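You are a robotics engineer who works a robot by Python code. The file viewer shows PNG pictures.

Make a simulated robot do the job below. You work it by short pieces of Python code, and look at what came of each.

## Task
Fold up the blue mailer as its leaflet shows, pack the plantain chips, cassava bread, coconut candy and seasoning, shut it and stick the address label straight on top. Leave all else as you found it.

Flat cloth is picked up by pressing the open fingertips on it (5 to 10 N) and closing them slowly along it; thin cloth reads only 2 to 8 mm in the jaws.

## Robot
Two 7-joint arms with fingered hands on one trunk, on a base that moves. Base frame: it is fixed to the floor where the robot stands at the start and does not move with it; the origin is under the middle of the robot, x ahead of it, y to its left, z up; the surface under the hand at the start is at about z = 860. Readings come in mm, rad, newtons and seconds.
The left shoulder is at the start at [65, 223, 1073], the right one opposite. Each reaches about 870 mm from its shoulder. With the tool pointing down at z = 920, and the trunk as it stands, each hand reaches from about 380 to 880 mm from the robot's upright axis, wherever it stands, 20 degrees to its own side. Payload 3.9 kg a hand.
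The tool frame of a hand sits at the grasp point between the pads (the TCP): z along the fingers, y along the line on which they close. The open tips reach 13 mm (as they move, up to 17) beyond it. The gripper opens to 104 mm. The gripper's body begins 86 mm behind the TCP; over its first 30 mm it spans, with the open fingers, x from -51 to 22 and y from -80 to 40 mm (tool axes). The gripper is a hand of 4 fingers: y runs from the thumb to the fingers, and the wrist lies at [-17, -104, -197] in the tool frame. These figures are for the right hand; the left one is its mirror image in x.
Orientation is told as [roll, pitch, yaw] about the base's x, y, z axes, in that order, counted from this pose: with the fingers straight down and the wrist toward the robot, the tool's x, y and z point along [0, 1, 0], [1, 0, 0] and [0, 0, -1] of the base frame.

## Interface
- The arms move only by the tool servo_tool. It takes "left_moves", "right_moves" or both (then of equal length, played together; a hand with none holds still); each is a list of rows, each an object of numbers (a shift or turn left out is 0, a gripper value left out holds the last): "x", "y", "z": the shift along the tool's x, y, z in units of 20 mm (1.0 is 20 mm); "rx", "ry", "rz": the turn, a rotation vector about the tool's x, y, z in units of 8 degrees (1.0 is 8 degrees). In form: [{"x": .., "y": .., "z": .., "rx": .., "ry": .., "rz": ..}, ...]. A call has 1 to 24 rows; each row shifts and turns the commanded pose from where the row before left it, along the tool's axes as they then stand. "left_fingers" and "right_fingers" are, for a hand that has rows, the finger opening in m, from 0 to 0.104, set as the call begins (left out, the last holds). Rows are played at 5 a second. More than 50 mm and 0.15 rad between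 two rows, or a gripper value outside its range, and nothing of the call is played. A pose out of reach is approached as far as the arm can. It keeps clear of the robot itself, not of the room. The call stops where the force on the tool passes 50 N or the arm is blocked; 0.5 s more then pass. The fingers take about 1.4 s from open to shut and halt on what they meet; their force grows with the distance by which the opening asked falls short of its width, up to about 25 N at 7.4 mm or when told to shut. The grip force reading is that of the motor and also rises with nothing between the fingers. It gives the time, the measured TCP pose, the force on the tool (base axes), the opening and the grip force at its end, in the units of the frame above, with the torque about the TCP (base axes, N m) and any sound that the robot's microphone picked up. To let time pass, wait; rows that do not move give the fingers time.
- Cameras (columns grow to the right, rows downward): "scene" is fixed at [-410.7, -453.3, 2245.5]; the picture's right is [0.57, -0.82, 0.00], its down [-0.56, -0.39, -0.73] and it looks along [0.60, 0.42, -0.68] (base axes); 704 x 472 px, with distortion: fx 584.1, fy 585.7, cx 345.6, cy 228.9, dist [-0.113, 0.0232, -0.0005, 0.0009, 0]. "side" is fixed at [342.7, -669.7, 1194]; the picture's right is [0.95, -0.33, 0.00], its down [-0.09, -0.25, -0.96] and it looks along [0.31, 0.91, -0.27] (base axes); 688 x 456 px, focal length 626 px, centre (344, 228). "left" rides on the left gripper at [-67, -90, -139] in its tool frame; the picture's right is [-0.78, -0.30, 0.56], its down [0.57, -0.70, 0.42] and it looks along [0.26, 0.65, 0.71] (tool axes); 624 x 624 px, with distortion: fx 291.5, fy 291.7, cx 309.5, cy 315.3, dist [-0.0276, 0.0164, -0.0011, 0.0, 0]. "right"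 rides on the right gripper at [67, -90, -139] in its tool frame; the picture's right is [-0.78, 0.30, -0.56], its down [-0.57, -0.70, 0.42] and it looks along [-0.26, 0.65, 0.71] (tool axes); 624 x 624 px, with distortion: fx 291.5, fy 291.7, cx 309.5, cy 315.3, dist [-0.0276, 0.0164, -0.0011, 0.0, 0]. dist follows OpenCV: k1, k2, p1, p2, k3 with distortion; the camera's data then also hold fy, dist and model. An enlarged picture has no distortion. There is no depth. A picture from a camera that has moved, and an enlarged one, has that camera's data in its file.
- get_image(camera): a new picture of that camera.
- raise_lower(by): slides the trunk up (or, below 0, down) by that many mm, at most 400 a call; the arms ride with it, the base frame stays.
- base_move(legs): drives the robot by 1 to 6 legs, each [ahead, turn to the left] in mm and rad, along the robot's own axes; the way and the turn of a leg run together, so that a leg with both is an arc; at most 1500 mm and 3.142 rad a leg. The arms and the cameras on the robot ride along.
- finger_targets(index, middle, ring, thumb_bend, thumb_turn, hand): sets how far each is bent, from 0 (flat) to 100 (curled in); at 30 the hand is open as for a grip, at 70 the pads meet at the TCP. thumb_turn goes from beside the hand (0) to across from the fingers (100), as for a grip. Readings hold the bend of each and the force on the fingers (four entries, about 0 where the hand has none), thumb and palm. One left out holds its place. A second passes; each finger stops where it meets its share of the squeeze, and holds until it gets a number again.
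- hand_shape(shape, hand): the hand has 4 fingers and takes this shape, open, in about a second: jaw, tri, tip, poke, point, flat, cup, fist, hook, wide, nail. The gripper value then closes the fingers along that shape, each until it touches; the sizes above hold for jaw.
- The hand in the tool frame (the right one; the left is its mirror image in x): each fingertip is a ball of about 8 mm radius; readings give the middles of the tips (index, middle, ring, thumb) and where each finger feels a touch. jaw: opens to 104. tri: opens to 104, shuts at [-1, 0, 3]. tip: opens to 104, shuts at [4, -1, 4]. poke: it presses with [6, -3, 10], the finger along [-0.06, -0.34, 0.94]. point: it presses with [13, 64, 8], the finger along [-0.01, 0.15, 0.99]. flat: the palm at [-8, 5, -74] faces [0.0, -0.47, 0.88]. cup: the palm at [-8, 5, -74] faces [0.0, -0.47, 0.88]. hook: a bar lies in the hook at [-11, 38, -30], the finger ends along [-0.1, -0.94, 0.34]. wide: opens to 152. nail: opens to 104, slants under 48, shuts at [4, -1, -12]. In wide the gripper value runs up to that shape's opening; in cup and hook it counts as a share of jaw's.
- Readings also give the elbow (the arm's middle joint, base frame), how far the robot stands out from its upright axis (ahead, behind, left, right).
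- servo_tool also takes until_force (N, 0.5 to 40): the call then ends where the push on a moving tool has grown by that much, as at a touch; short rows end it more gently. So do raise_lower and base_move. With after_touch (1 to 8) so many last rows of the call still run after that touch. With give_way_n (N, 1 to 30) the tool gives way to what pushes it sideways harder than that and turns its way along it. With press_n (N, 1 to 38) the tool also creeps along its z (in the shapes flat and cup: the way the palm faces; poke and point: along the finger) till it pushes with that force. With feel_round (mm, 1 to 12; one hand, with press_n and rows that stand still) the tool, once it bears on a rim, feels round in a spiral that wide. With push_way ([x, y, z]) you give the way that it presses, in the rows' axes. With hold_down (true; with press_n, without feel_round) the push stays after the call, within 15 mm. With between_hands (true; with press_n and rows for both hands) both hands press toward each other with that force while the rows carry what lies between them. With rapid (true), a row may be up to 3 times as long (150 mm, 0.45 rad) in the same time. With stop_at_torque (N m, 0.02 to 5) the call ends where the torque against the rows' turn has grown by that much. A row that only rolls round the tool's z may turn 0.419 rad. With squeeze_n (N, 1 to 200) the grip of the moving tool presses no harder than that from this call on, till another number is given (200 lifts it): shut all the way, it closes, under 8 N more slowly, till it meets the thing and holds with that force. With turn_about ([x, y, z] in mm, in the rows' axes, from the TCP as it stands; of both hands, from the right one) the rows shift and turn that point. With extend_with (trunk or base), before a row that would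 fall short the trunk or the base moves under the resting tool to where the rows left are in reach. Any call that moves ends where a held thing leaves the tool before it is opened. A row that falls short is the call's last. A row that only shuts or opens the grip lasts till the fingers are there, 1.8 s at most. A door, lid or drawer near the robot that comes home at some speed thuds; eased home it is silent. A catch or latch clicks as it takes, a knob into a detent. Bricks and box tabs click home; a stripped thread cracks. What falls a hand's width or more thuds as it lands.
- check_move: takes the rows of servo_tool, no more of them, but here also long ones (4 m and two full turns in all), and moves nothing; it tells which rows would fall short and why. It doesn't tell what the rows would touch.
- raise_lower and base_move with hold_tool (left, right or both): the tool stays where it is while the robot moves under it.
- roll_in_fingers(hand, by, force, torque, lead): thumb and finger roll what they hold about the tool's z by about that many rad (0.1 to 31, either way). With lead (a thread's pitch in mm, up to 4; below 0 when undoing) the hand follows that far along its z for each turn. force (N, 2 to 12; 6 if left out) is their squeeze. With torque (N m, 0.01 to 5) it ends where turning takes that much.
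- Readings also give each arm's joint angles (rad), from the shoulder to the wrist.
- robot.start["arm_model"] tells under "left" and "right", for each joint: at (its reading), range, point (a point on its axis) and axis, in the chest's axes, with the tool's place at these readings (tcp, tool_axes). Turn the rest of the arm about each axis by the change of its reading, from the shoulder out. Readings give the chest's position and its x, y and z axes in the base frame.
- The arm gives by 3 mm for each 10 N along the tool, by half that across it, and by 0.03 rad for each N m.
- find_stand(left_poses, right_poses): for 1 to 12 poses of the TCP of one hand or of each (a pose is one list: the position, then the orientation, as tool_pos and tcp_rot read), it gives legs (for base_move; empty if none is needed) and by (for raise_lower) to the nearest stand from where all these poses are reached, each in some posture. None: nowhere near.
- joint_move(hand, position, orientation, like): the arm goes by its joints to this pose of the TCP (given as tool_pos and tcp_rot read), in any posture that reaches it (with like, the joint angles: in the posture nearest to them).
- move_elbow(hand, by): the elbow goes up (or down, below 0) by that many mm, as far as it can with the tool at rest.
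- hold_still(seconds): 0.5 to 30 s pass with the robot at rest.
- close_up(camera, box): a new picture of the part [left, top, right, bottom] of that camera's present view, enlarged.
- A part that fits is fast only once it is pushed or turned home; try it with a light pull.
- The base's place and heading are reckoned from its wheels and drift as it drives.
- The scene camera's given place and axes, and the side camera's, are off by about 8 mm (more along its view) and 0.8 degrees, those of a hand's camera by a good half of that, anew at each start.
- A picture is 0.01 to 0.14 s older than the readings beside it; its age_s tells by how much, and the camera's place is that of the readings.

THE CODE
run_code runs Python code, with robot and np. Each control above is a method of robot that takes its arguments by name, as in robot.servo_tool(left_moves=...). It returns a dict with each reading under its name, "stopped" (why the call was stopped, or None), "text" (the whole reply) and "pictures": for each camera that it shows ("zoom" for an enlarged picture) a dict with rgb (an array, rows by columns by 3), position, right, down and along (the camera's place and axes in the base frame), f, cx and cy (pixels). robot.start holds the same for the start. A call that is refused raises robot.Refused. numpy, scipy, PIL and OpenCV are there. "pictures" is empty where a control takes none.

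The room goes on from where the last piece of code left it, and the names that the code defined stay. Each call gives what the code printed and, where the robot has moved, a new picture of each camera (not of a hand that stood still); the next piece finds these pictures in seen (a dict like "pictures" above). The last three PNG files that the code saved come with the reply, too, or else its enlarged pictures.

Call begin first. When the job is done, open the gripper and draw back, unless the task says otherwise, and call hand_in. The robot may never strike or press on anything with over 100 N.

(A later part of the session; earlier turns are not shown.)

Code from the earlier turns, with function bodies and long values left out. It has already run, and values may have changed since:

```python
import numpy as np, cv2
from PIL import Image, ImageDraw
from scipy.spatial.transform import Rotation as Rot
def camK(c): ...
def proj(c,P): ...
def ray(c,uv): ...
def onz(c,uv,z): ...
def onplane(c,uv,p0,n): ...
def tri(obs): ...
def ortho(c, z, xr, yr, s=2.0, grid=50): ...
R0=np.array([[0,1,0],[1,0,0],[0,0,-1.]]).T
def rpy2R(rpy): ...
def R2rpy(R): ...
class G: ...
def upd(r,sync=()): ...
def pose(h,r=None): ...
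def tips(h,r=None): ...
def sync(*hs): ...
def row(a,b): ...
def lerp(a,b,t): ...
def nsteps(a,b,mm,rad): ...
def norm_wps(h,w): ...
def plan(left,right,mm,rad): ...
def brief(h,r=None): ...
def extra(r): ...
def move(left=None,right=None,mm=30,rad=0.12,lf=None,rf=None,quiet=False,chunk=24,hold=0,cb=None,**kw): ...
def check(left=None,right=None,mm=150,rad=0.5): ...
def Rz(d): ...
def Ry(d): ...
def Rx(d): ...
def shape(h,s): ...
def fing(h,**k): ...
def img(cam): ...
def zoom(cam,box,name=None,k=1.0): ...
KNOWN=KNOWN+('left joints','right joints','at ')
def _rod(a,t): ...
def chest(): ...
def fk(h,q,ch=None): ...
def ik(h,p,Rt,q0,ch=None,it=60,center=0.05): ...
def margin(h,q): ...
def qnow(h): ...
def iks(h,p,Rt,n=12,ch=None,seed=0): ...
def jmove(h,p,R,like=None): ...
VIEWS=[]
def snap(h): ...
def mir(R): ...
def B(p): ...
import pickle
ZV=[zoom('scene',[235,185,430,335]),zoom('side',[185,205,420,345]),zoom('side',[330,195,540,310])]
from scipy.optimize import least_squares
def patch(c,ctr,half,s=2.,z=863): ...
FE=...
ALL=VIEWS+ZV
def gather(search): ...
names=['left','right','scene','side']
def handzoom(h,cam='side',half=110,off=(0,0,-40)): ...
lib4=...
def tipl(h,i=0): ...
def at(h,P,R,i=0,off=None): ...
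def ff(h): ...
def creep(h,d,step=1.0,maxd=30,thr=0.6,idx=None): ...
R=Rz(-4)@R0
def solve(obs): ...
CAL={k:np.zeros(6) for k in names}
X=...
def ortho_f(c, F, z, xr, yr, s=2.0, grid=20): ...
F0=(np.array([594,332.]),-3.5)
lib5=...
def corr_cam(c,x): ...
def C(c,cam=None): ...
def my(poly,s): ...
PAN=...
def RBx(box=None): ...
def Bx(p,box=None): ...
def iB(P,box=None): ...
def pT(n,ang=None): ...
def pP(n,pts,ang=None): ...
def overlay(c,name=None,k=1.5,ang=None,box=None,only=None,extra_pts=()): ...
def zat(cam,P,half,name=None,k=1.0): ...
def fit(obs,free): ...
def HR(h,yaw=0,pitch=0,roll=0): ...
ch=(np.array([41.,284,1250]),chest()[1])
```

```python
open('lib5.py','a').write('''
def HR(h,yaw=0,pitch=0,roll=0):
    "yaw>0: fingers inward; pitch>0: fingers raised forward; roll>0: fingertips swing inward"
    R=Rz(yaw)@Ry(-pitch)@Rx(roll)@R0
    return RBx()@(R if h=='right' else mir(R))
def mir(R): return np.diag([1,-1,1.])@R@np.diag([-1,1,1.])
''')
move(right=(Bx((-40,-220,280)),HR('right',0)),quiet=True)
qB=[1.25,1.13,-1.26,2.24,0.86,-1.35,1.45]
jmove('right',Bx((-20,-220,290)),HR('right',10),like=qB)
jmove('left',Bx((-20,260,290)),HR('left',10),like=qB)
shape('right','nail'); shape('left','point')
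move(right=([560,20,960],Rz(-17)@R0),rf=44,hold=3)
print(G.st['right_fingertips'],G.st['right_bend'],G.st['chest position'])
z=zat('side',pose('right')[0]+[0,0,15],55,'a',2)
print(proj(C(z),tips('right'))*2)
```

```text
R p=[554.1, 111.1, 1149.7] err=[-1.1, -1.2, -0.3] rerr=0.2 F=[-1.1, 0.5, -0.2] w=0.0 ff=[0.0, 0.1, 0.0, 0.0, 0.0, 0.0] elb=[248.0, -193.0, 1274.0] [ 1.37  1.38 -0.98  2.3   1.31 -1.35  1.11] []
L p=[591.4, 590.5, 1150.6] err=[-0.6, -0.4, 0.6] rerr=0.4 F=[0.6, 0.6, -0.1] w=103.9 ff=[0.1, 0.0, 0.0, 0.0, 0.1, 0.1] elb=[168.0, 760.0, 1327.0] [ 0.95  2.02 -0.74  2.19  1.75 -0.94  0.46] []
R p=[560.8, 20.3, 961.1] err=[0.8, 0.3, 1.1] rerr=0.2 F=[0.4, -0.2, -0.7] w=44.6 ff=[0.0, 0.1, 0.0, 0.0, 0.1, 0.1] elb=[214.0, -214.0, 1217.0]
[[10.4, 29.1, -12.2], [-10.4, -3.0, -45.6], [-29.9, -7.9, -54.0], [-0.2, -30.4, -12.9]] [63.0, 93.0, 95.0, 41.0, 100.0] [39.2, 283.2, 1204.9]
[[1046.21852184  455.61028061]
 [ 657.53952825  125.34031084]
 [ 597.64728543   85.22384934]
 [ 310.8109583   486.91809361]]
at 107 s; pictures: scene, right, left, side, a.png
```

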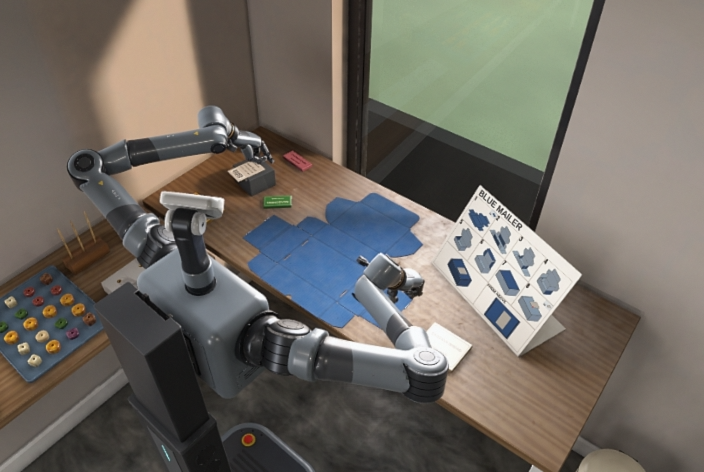

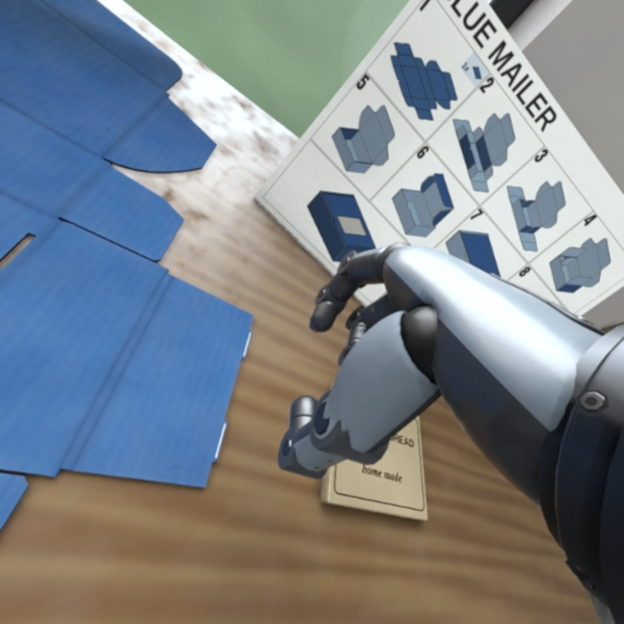

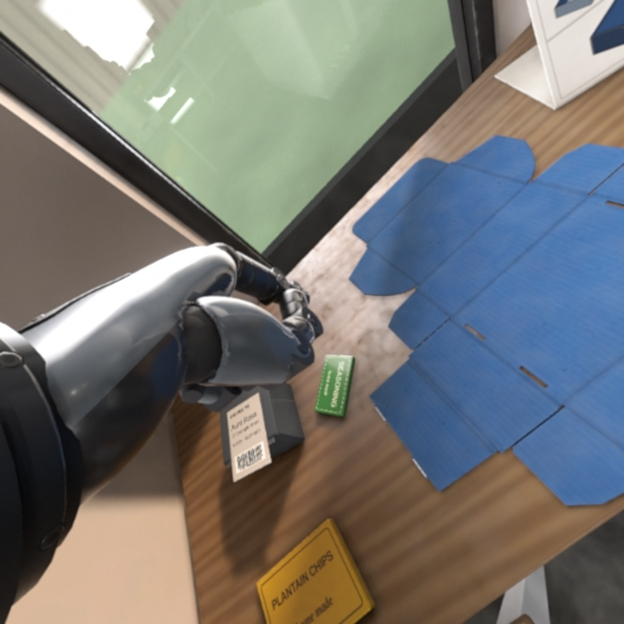

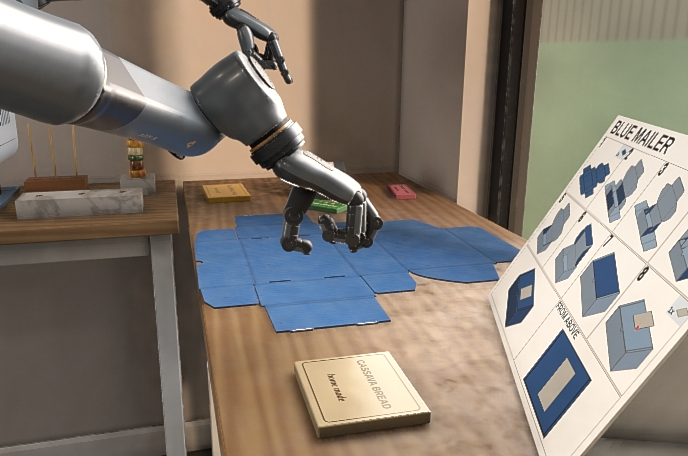

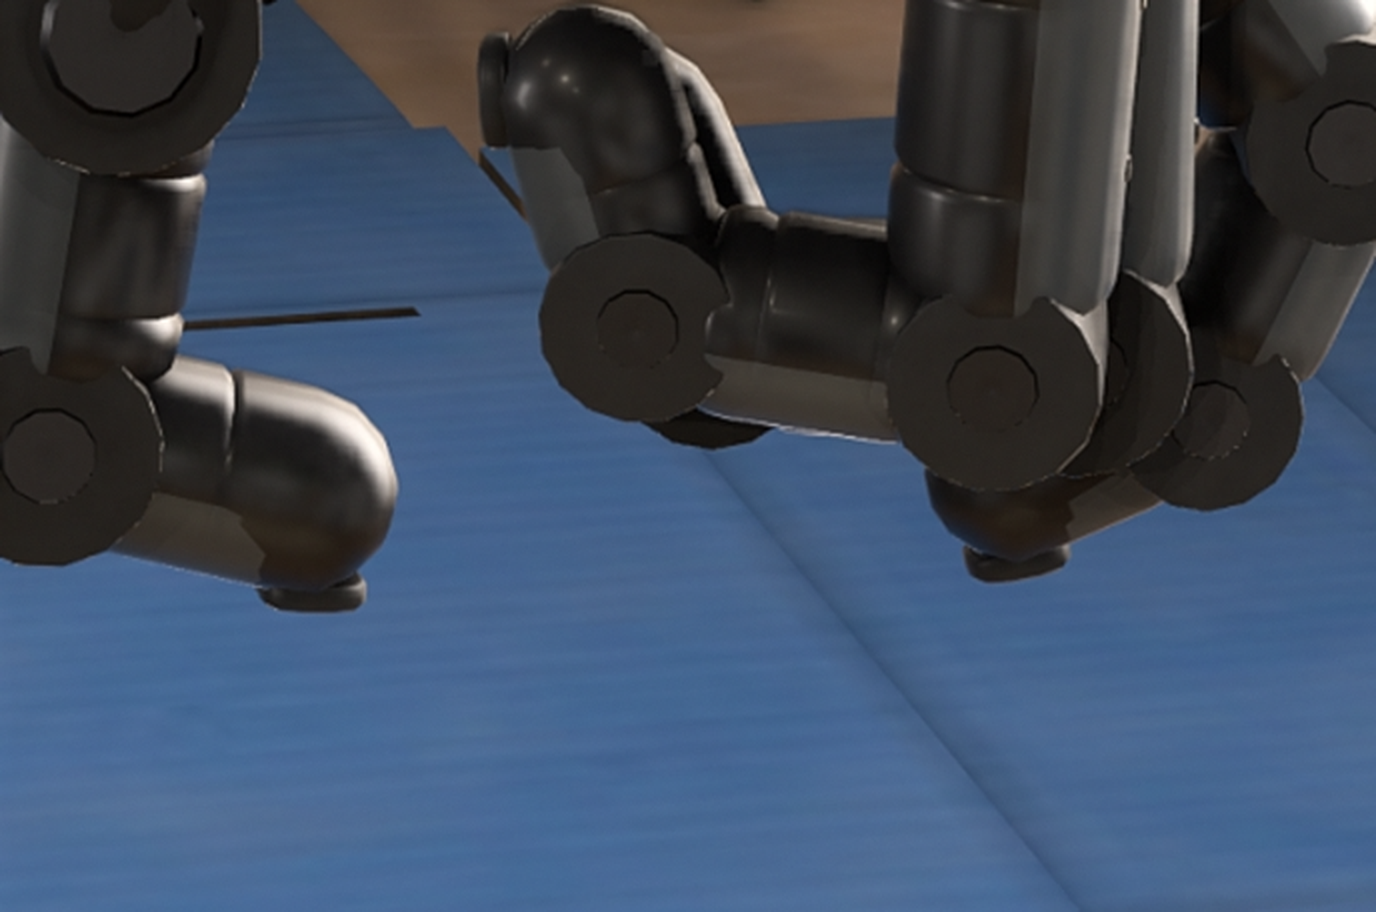

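```python
lib6=r'''
def press(h,n=9,rows=6,**kw):
    r=upd(robot.servo_tool(**{h+'_moves':[{}]*rows},press_n=n,hold_down=True,**kw)); sync(h)
    print('press',brief(h),'tip',np.round(iB(tips(h)[0]),1),extra(r),r['stopped']); return r
def tb(h,i=0): return np.round(iB(tips(h)[i]),1)
def atB(h,p,R,i=0,off=None): return at(h,Bx(p),R,i,off)
def rep(h,i=0): print(h[0],'tip',tb(h,i).tolist(),'ff',ff(h).tolist(),'F',np.round(np.array(G.st[h+'_wrist_force'])@RBx(),1).tolist(),G.st.get(h+'_touch'))
'''
open('lib6.py','w').write(lib6); exec(lib6)
move(left=G.cmd['left'],hold=3,quiet=True); print(G.st['left_fingertips'])
RL=HR('left',55)
move(left=[atB('left',(50,65,120),RL),atB('left',(50,65,25),RL)])
move(left=atB('left',(50,65,11),RL),mm=5)
press('left',9)
fing('right',index=93); print(G.st['right_fingertips'],G.st['right_bend'])
RR=HR('right',5,-4)
move(right=[atB('right',(-172,-50,110),RR,3),atB('right',(-172,-50,25),RR,3)])
rep('right',3); rep('left')
z=zat('side',Bx((-160,-50,15)),70,'a',1.5)
```

```text
[[-11.6, 59.3, 3.3], [11.6, -7.0, -55.7], [29.9, -10.1, -60.7], [-17.9, 30.1, -26.2]]
L p=[625.6, 446.8, 886.7] err=[-1.0, -1.2, -1.6] rerr=0.2 F=[0.6, -1.1, 0.0] w=0.0 ff=[0.0, 0.0, 0.0, 0.0, 0.0, 0.0] elb=[307.0, 737.0, 1176.0]
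L p=[626.8, 448.7, 873.5] err=[0.2, 0.7, -0.8] rerr=0.3 F=[-0.8, 0.1, -0.2] w=0.0 ff=[0.0, 0.0, 0.0, 0.0, 0.0, 0.0] elb=[307.0, 734.0, 1168.0]
press L p=[628.4, 445.5, 866.3] err=[0.0, 0.0, 0.0] rerr=0.0 F=[-0.8, 2.4, 4.1] w=96.1 ff=[4.0, 0.0, 0.1, 0.0, 0.1, 0.1] elb=[308.0, 731.0, 1165.0] tip [53.4 57.2 10.6] ['left_touch: [[-16.9, 68.8, 3.6], -, -, -]'] None
[[7.3, -11.4, -41.0], [-10.4, -3.0, -45.6], [-29.9, -7.9, -54.0], [-0.2, -30.4, -12.9]] [91.0, 93.0, 95.0, 41.0, 100.0]
  >> ['left_touch: [[-14.0, 65.3, 5.9], -, -, -]']
R p=[446.9, 294.0, 869.3] err=[0.8, 0.0, -0.7] rerr=0.4 F=[-0.6, -0.2, 0.0] w=21.1 ff=[0.1, 0.1, 0.0, 0.0, 0.1, 0.0] elb=[347.0, -71.0, 1104.0]
r tip [-171.2, -49.7, 24.4] ff [0.1, 0.1, 0.0, 0.0, 0.1, 0.0] F [-0.6, -0.2, 0.0] None
l tip [55.1, 58.3, 9.1] ff [8.2, 0.0, 0.0, 0.0, 0.0, 0.0] F [-0.6, 1.6, 9.4] [[-14.0, 65.3, 5.9], None, None, None]
at 118 s; pictures: scene, right, left, side, a.png
```

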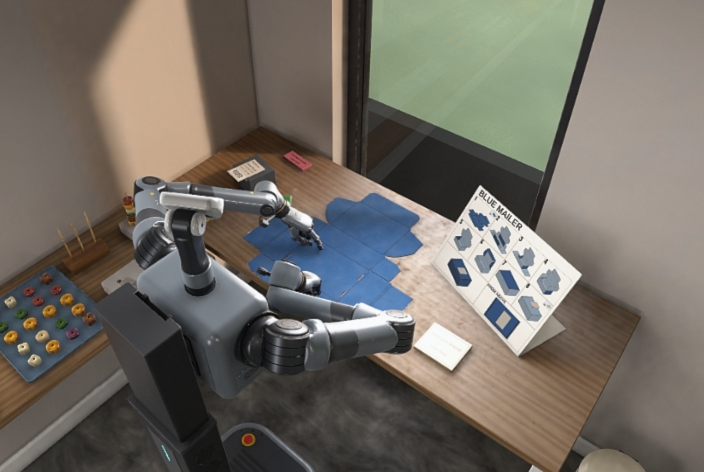

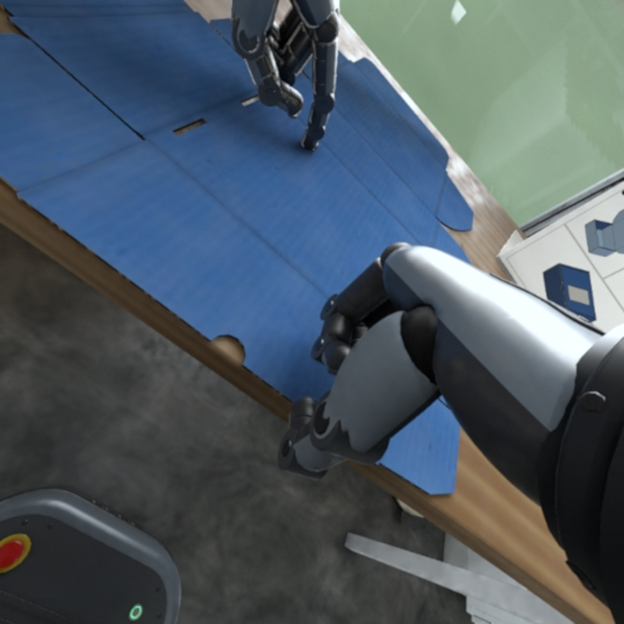

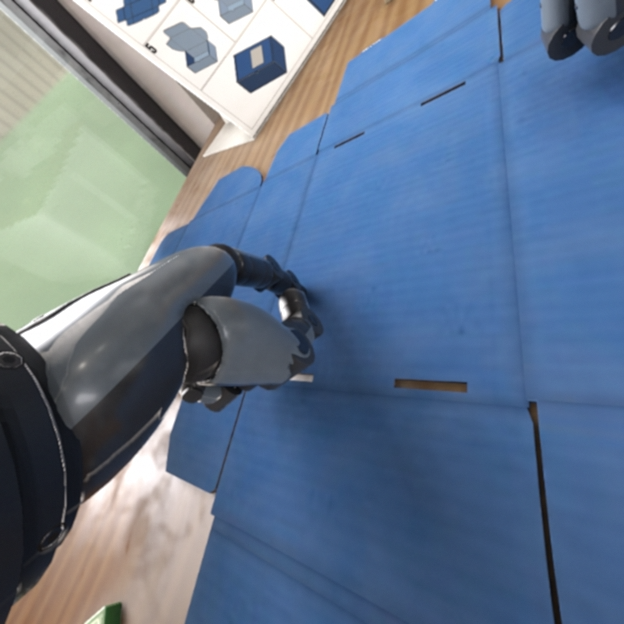

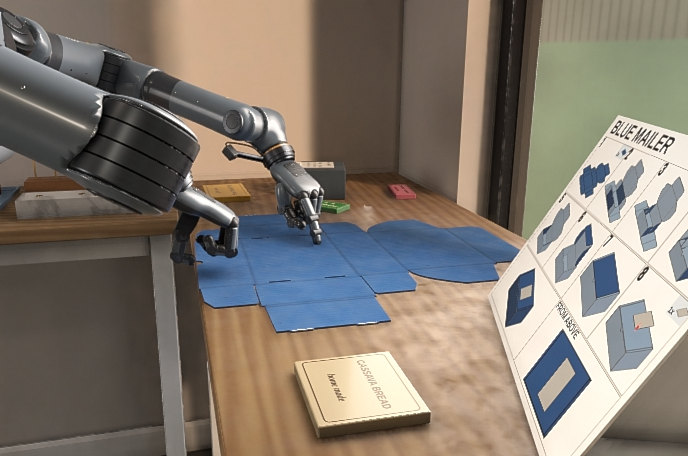

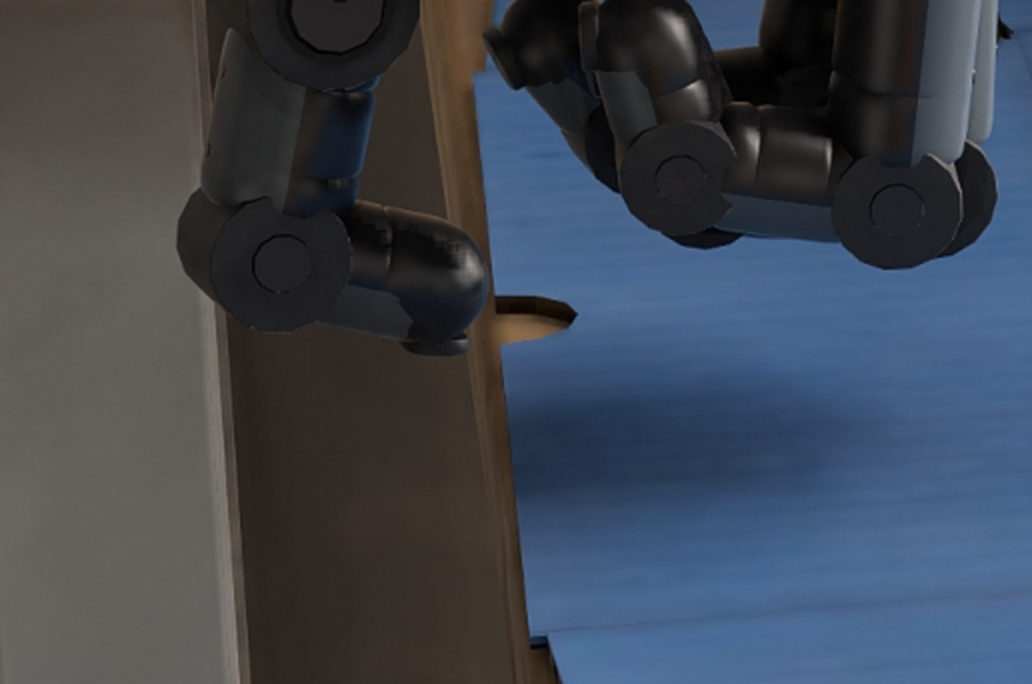

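```python
KNOWN=KNOWN+('left_touch','right_touch')
def extra(r): return [l for l in r['text'].split('\n') if l.strip() and not l.startswith(KNOWN)]
def step(h,d,**k): return move(**{h:(G.cmd[h][0]+RBx()@np.array(d,float),None)},quiet=True,**k)
move(right=atB('right',(-171,-50,14),RR,3),mm=5,quiet=True)
creep('right',[0,0,-1],1,8,0.5,idx=4); rep('right',3)
step('right',(0,0,-1)); rep('right',3)
for i in range(7):
    step('right',(1.5,0,0)); rep('right',3)
    if ff('right').max()>5: break
z=zat('side',Bx((-160,-50,8)),50,'a',1.5)
```

```text
r tip [-171.2, -50.2, 6.5] ff [0.0, 0.1, 0.0, 0.1, 0.0, 0.0] F [-0.6, -0.0, -0.5] None
r tip [-169.5, -50.8, 5.0] ff [0.0, 0.1, 0.0, 0.1, 0.3, 0.0] F [-0.3, 0.2, -0.6] None
r tip [-170.4, -49.3, 5.2] ff [0.1, 0.1, 0.0, 0.0, 1.9, 0.0] F [-1.7, 0.5, -0.5] [None, None, None, [-3.3, -24.3, -5.9]]
r tip [-169.9, -49.1, 5.1] ff [0.0, 0.1, 0.0, 0.0, 3.7, 0.1] F [-1.9, 0.1, 1.0] [None, None, None, [-3.3, -25.8, -6.3]]
r tip [-171.6, -50.2, 5.4] ff [0.1, 0.1, 0.0, 0.1, 5.9, 0.1] F [-5.2, -0.2, 2.9] [None, None, None, [-3.2, -27.2, -5.7]]
at 126 s; pictures: scene, right, side, a.png
```

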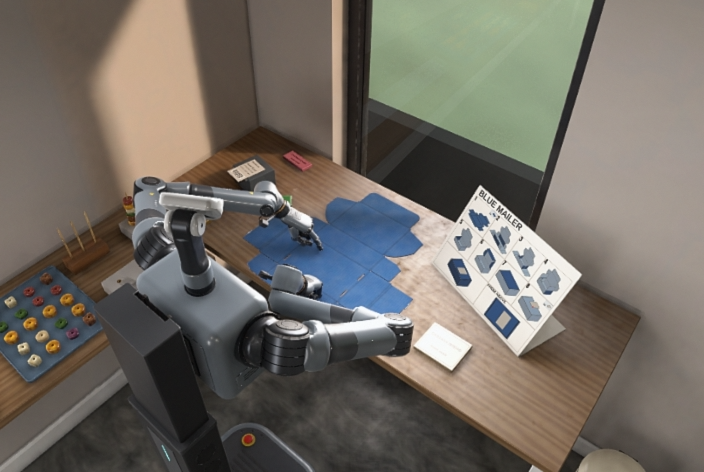

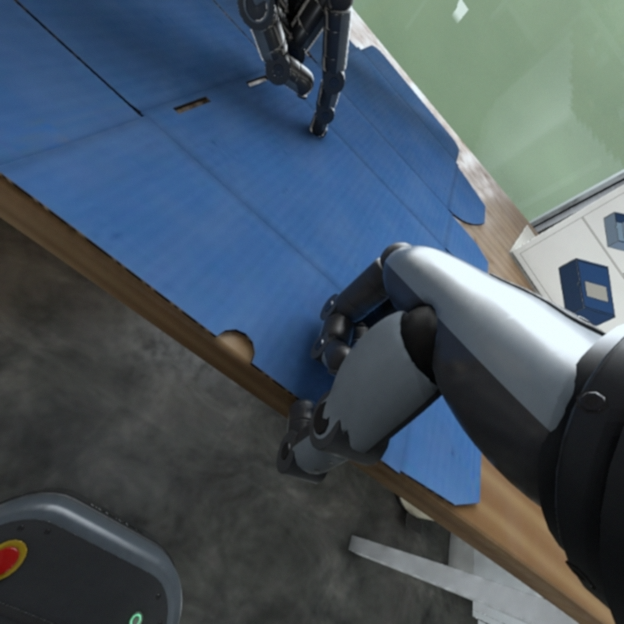

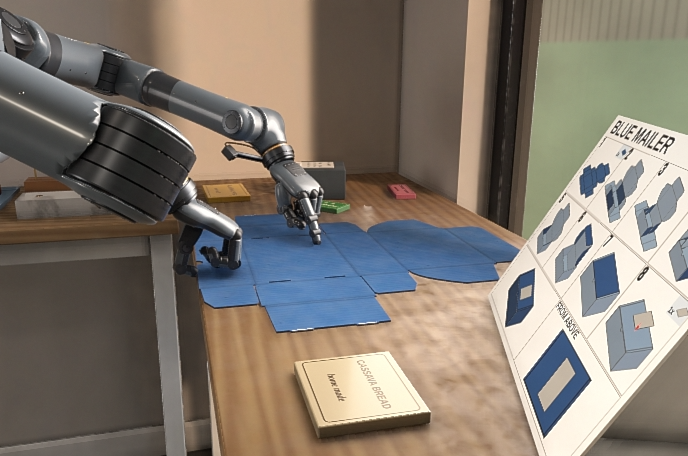

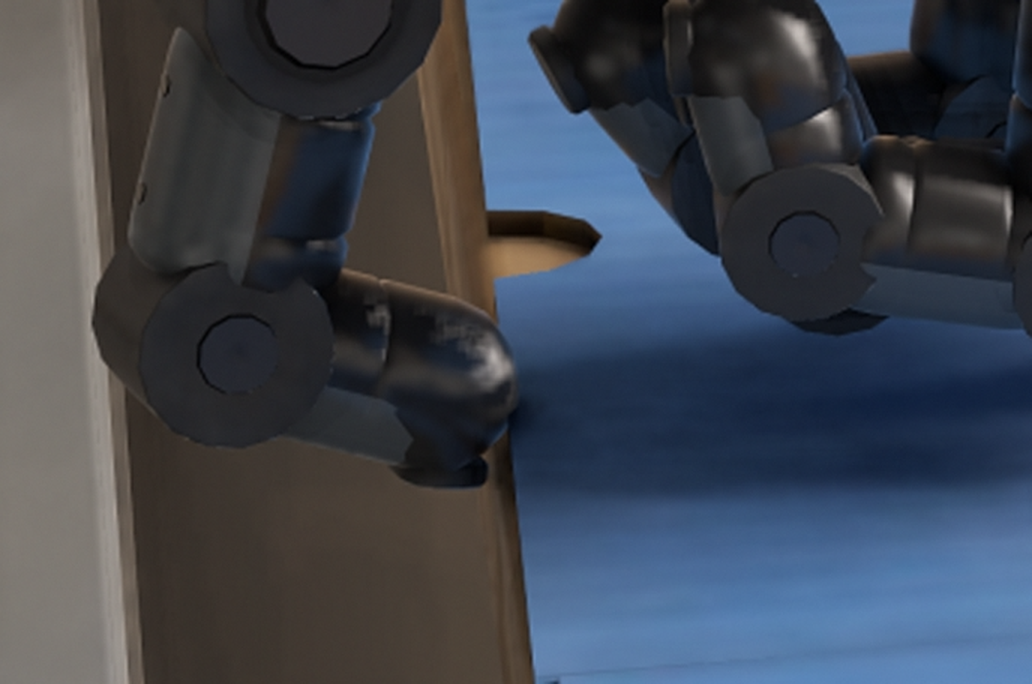

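```python
step('right',(-7,0,0)); rep('right',3)
move(right=atB('right',(-171,-50,12),RR,3),mm=5,quiet=True); rep('right',3)
step('right',(3,0,0)); rep('right',3)
creep('right',[0,0,-1],0.7,4,0.5,idx=4); rep('right',3)
z1=zat('side',Bx((-160,-50,8)),40)
for i in range(6):
    step('right',(1.2,0,0)); rep('right',3)
    if ff('right').max()>4: break
z2=zat('side',Bx((-160,-50,8)),40)
Image.fromarray(np.hstack([z1['rgb'],z2['rgb']])).save('a.png')
```

```text
r tip [-174.0, -49.1, 6.8] ff [0.1, 0.1, 0.0, 0.1, 0.0, 0.1] F [0.9, 0.3, -0.3] None
r tip [-169.9, -49.3, 12.2] ff [0.0, 0.0, 0.0, 0.0, 0.0, 0.1] F [0.0, -0.6, -0.5] None
r tip [-168.1, -48.9, 12.4] ff [0.1, 0.1, 0.0, 0.0, 0.0, 0.0] F [-0.0, 0.2, 0.3] None
r tip [-167.9, -49.8, 10.9] ff [0.0, 0.1, 0.1, 0.1, 3.0, 0.0] F [0.8, -1.3, 3.1] [None, None, None, [3.0, -25.3, -5.6]]
r tip [-167.6, -50.4, 10.9] ff [0.0, 0.1, 0.0, 0.0, 2.4, 0.0] F [-1.2, -0.2, 3.0] [None, None, None, [3.6, -25.5, -4.9]]
r tip [-165.9, -50.2, 11.8] ff [0.0, 0.0, 0.0, 0.1, 2.4, 0.1] F [-1.7, 0.2, 2.1] [None, None, None, [5.7, -26.9, -4.1]]
r tip [-163.3, -51.0, 11.4] ff [0.0, 0.0, 0.0, 0.0, 2.1, 0.0] F [-1.1, -1.0, 2.4] [None, None, None, [6.4, -26.1, -3.8]]
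r tip [-163.2, -50.1, 12.7] ff [0.0, 0.0, 0.1, 0.1, 2.1, 0.0] F [-0.7, 0.5, 2.2] [None, None, None, [6.2, -26.4, -4.7]]
r tip [-161.3, -49.2, 11.3] ff [0.0, 0.0, 0.1, 0.1, 5.0, 0.0] F [-2.1, 1.4, 5.4] [None, None, None, [6.0, -26.3, -4.8]]
at 132 s; pictures: scene, right, left, side, a.png
```

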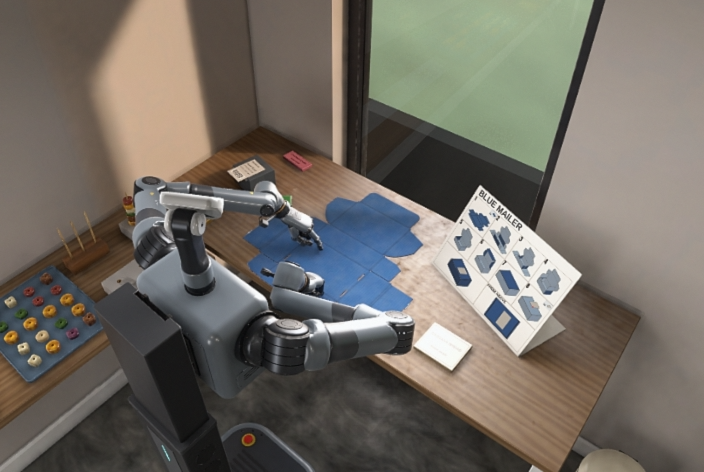

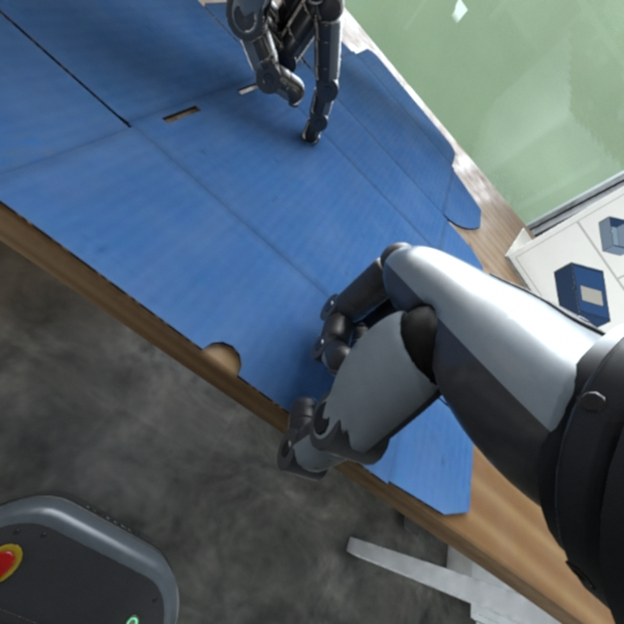

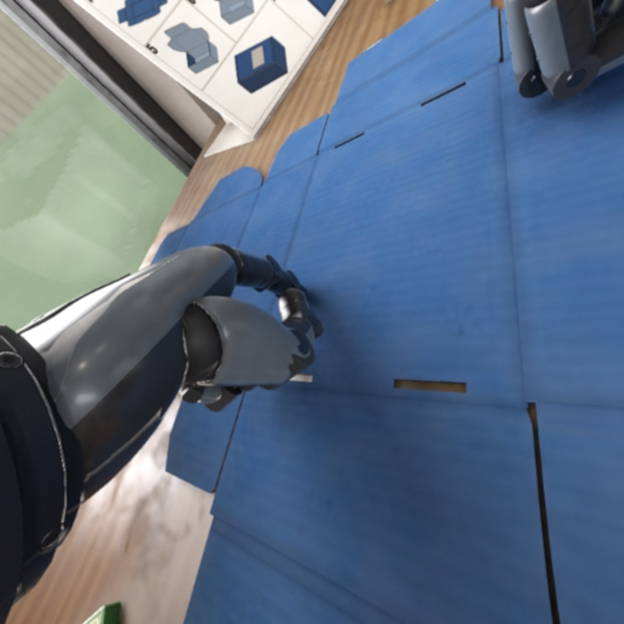

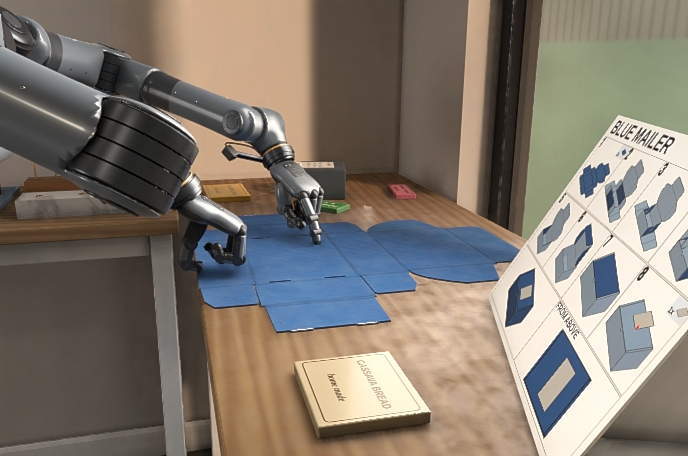

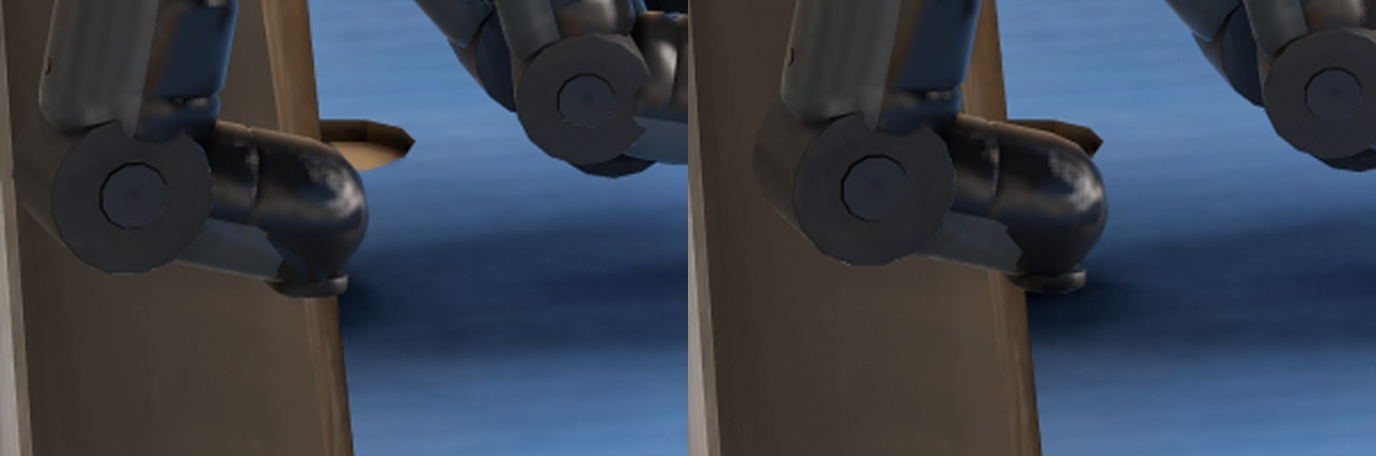

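```python
step('right',(0,0,25))
move(right=[atB('right',(-92,-262,40),RR,3),atB('right',(-92,-262,13),RR,3)],quiet=True); rep('right',3)
creep('right',[0,0,-1],0.8,8,0.8,idx=4); rep('right',3)
z1=zat('side',Bx((-80,-262,8)),35)
for i in range(12):
    step('right',(1.5,0,0)); rep('right',3)
    if ff('right').max()>5: break
z2=zat('side',Bx((-80,-262,8)),35)
Image.fromarray(np.hstack([z1['rgb'],z2['rgb']])).save('a.png')
```

```text
r tip [-93.1, -262.0, 12.0] ff [0.0, 0.0, 0.0, 0.0, 0.0, 0.0] F [-0.6, -0.2, 0.0] None
r tip [-90.6, -264.8, 8.4] ff [0.0, 0.0, 0.1, 0.0, 1.6, 0.0] F [-0.3, -0.5, 1.7] [None, None, None, [6.0, -26.4, -4.7]]
r tip [-88.3, -262.5, 8.6] ff [0.0, 0.0, 0.2, 0.0, 1.7, 0.1] F [-0.9, -0.7, 1.7] [None, None, None, [6.2, -25.6, -2.8]]
r tip [-88.1, -262.4, 7.8] ff [0.0, 0.0, 0.0, 0.0, 1.8, 0.1] F [-1.4, -0.9, 1.7] [None, None, None, [6.7, -26.5, -4.3]]
r tip [-87.2, -261.9, 8.6] ff [0.0, 0.0, 0.0, 0.0, 1.9, 0.0] F [-0.1, 0.2, 2.4] [None, None, None, [5.5, -26.4, -3.8]]
r tip [-85.6, -260.0, 9.1] ff [0.1, 0.0, 0.0, 0.0, 1.5, 0.1] F [-0.2, 0.2, 2.3] [None, None, None, [6.0, -25.4, -4.1]]
r tip [-84.4, -260.6, 8.9] ff [0.1, 0.1, 0.1, 0.0, 1.3, 0.1] F [-1.0, 0.2, 1.2] [None, None, None, [6.7, -26.3, -3.7]]
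r tip [-83.0, -260.8, 8.3] ff [0.0, 0.1, 0.0, 0.1, 1.8, 0.1] F [-0.7, 1.1, 1.8] [None, None, None, [6.7, -25.5, -3.2]]
r tip [-83.1, -260.0, 9.2] ff [0.0, 0.0, 0.0, 0.0, 1.9, 0.1] F [-1.1, 0.8, 2.4] [None, None, None, [6.4, -26.3, -4.5]]
r tip [-80.1, -260.3, 8.5] ff [0.1, 0.1, 0.0, 0.0, 3.2, 0.1] F [-1.6, 0.1, 2.0] [None, None, None, [1.7, -25.7, -5.8]]
r tip [-78.1, -261.6, 9.0] ff [0.0, 0.0, 0.0, 0.1, 3.9, 0.0] F [-3.1, -1.0, 2.3] [None, None, None, [3.1, -25.4, -4.4]]
r tip [-78.2, -262.4, 10.4] ff [0.0, 0.0, 0.0, 0.0, 2.7, 0.0] F [-1.3, -1.2, 2.2] [None, None, None, [0.1, -25.5, -4.9]]
r tip [-77.0, -262.4, 9.3] ff [0.1, 0.0, 0.1, 0.0, 4.6, 0.0] F [-2.1, -0.2, 3.5] [None, None, None, [2.9, -25.6, -5.1]]
r tip [-75.0, -261.3, 9.5] ff [0.0, 0.0, 0.1, 0.0, 5.3, 0.0] F [-2.6, -1.1, 3.5] [None, None, None, [2.1, -26.1, -5.0]]
at 145 s; pictures: scene, right, side, a.png
```

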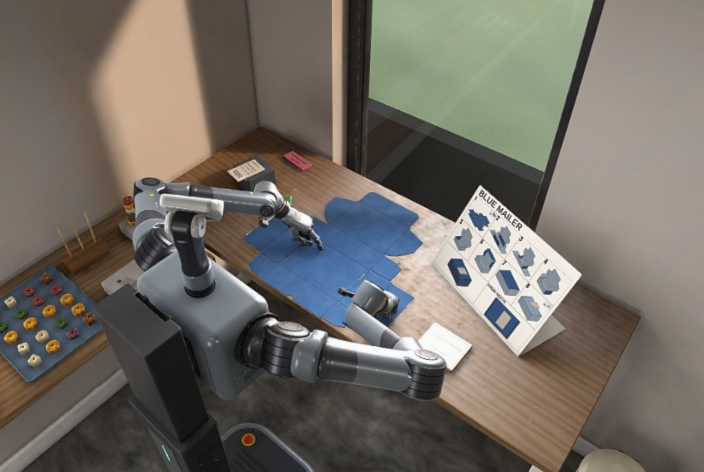

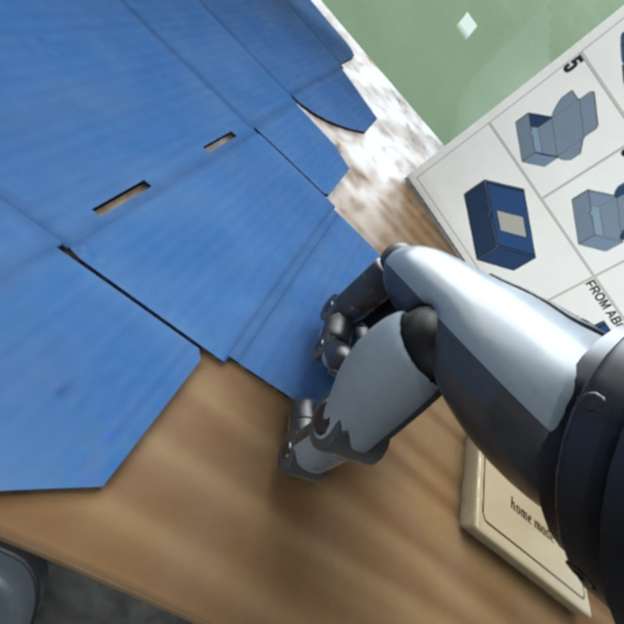

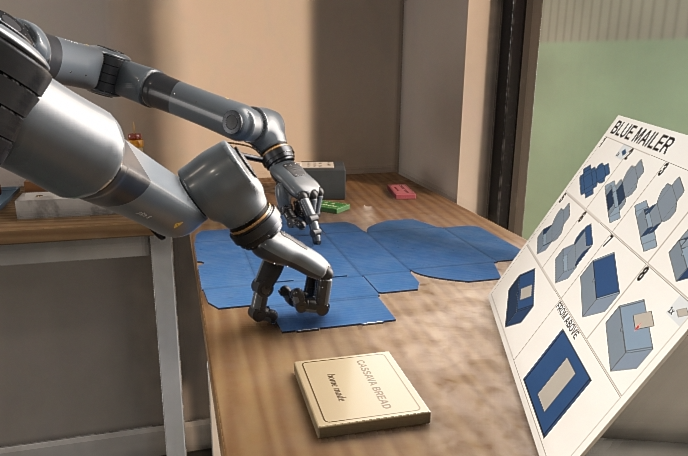

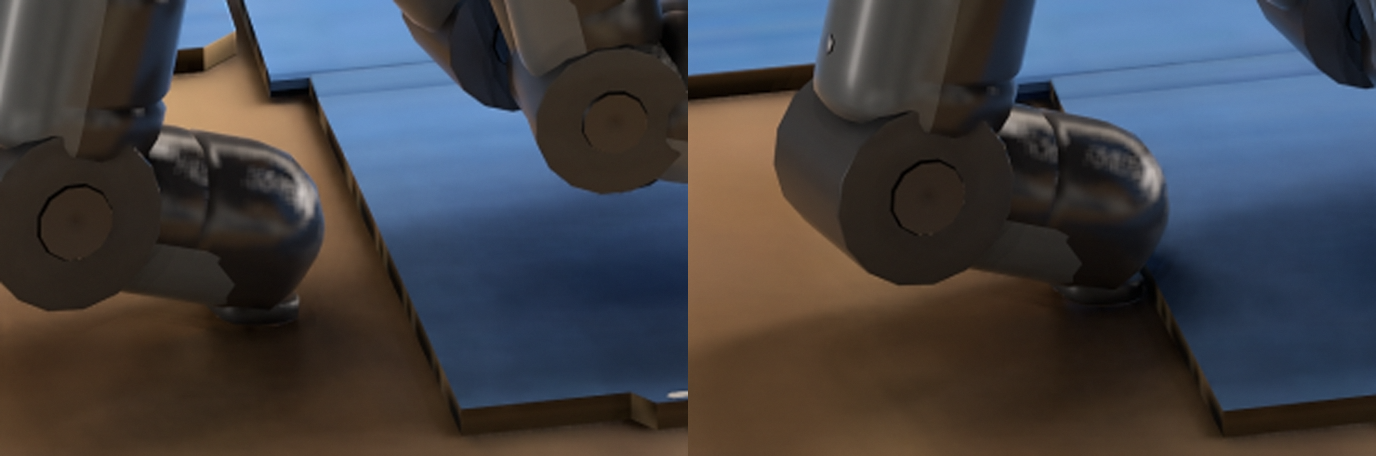

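```python
zs=[]
for i in range(6):
    step('right',(0.3,0,2.5)); rep('right',3)
    if i in(1,3,5): zs.append(zat('side',Bx((-75,-262,12)),35)['rgb'])
Image.fromarray(np.hstack(zs)).resize((1500,331)).save('a.png')
```

```text
r tip [-75.1, -262.1, 10.5] ff [0.0, 0.0, 0.0, 0.1, 1.2, 0.1] F [-1.3, -0.7, 0.3] [None, None, None, [-3.7, -24.9, -5.4]]
r tip [-75.1, -260.0, 13.2] ff [0.1, 0.0, 0.0, 0.0, 0.9, 0.1] F [-0.7, -0.6, 0.1] [None, None, None, [-3.8, -25.0, -4.5]]
r tip [-72.4, -260.4, 15.8] ff [0.0, 0.0, 0.1, 0.0, 0.5, 0.0] F [-0.4, 0.6, -0.6] [None, None, None, [-4.7, -24.9, -4.8]]
r tip [-73.2, -259.1, 18.9] ff [0.1, 0.0, 0.0, 0.0, 0.0, 0.1] F [-0.6, 0.5, -0.3] None
r tip [-72.6, -261.4, 21.4] ff [0.0, 0.1, 0.1, 0.1, 0.0, 0.0] F [-0.1, 0.1, -0.5] None
r tip [-72.1, -262.1, 22.2] ff [0.0, 0.0, 0.1, 0.1, 0.1, 0.1] F [0.6, -0.6, -0.3] None
at 149 s; pictures: scene, right, left, side, a.png
```

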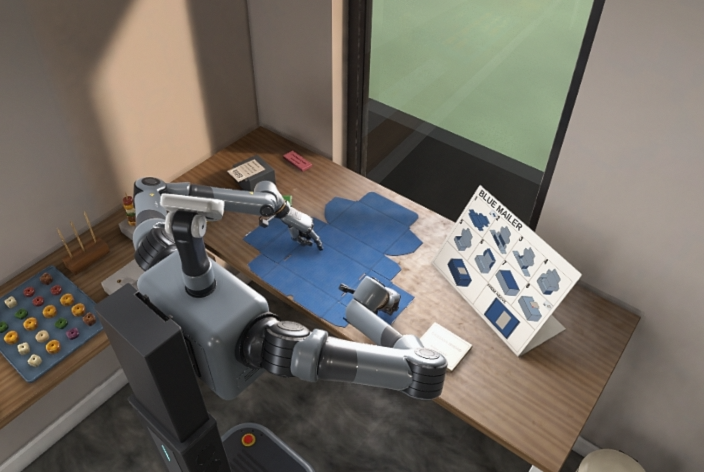

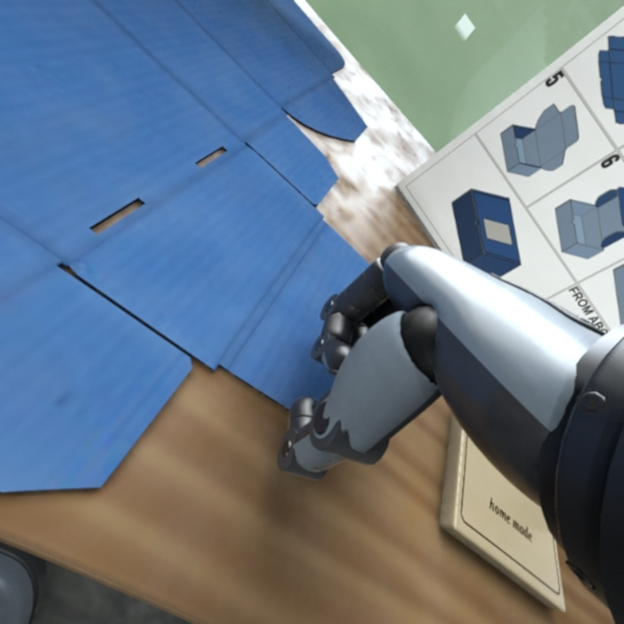

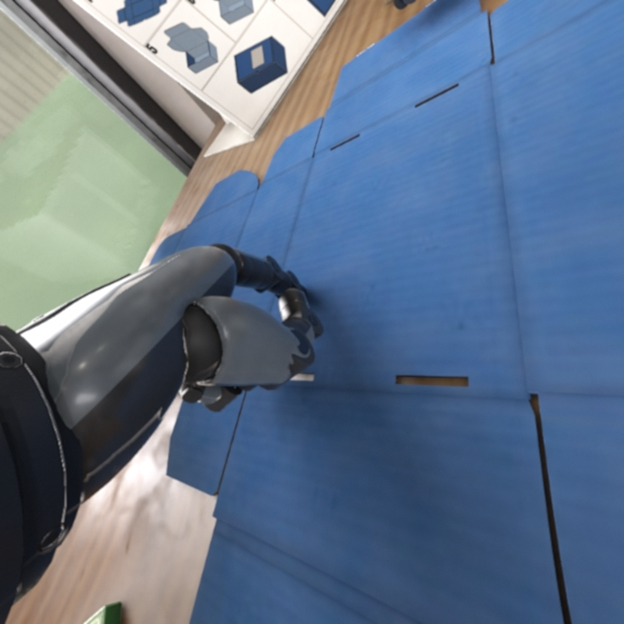

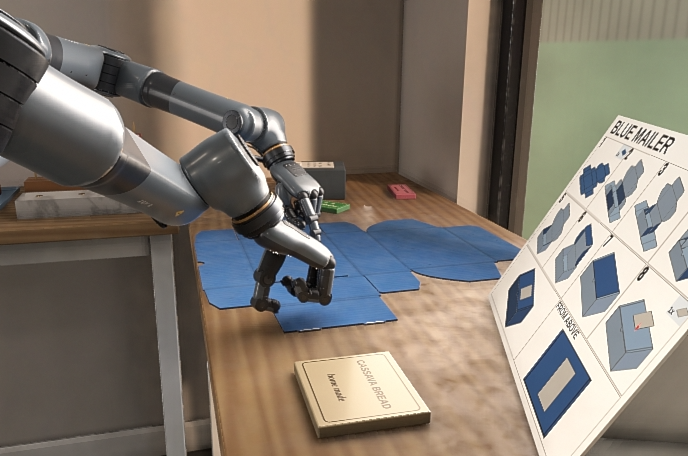

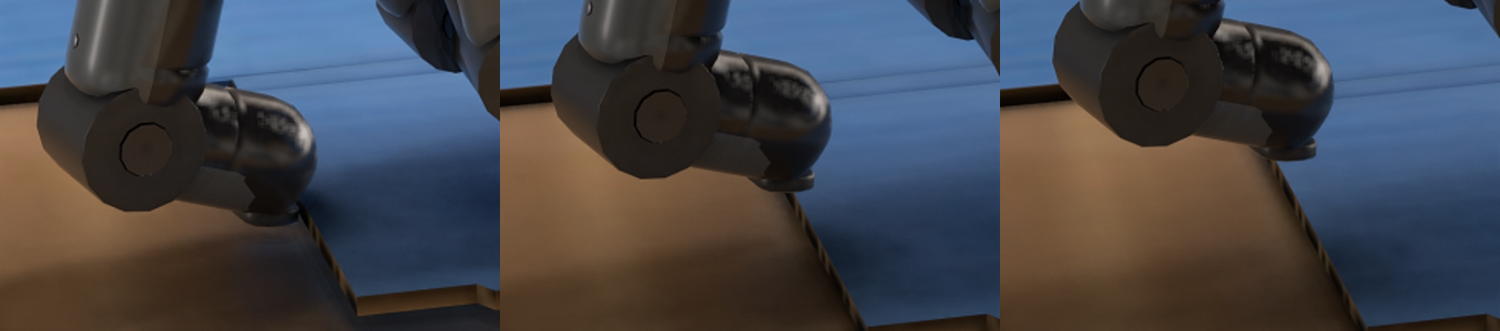

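```python
step('right',(0,0,60))
move(right=atB('right',(-215,-50,70),RR,3),quiet=True)
sync('left')
r=move(left=(G.cmd['left'][0]+RBx()@np.array([-19,0,0]),None),mm=3,hold=2,press_n=10,hold_down=True); sync('left'); rep('left')
ortho_f(C('right'),(np.array([G.box['x'],G.box['y']]),G.box['yaw']),863,(-210,120),(-150,260),2.4).save('a.png')
z=zoom('side',[185,205,420,345]); overlay(z,'b')
```

```text
L p=[612.9, 446.7, 866.0] err=[3.4, 1.0, -0.9] rerr=0.6 F=[3.9, -0.3, 10.5] w=0.0 ff=[10.8, 0.0, 0.0, 0.1, 0.1, 0.0] elb=[294.0, 743.0, 1162.0]
l tip [38.3, 58.0, 7.7] ff [10.8, 0.0, 0.0, 0.1, 0.1, 0.0] F [3.9, 0.0, 10.5] [[-14.5, 66.2, 5.6], None, None, None]
at 154 s; pictures: scene, right, left, side, a.png, b.png
```

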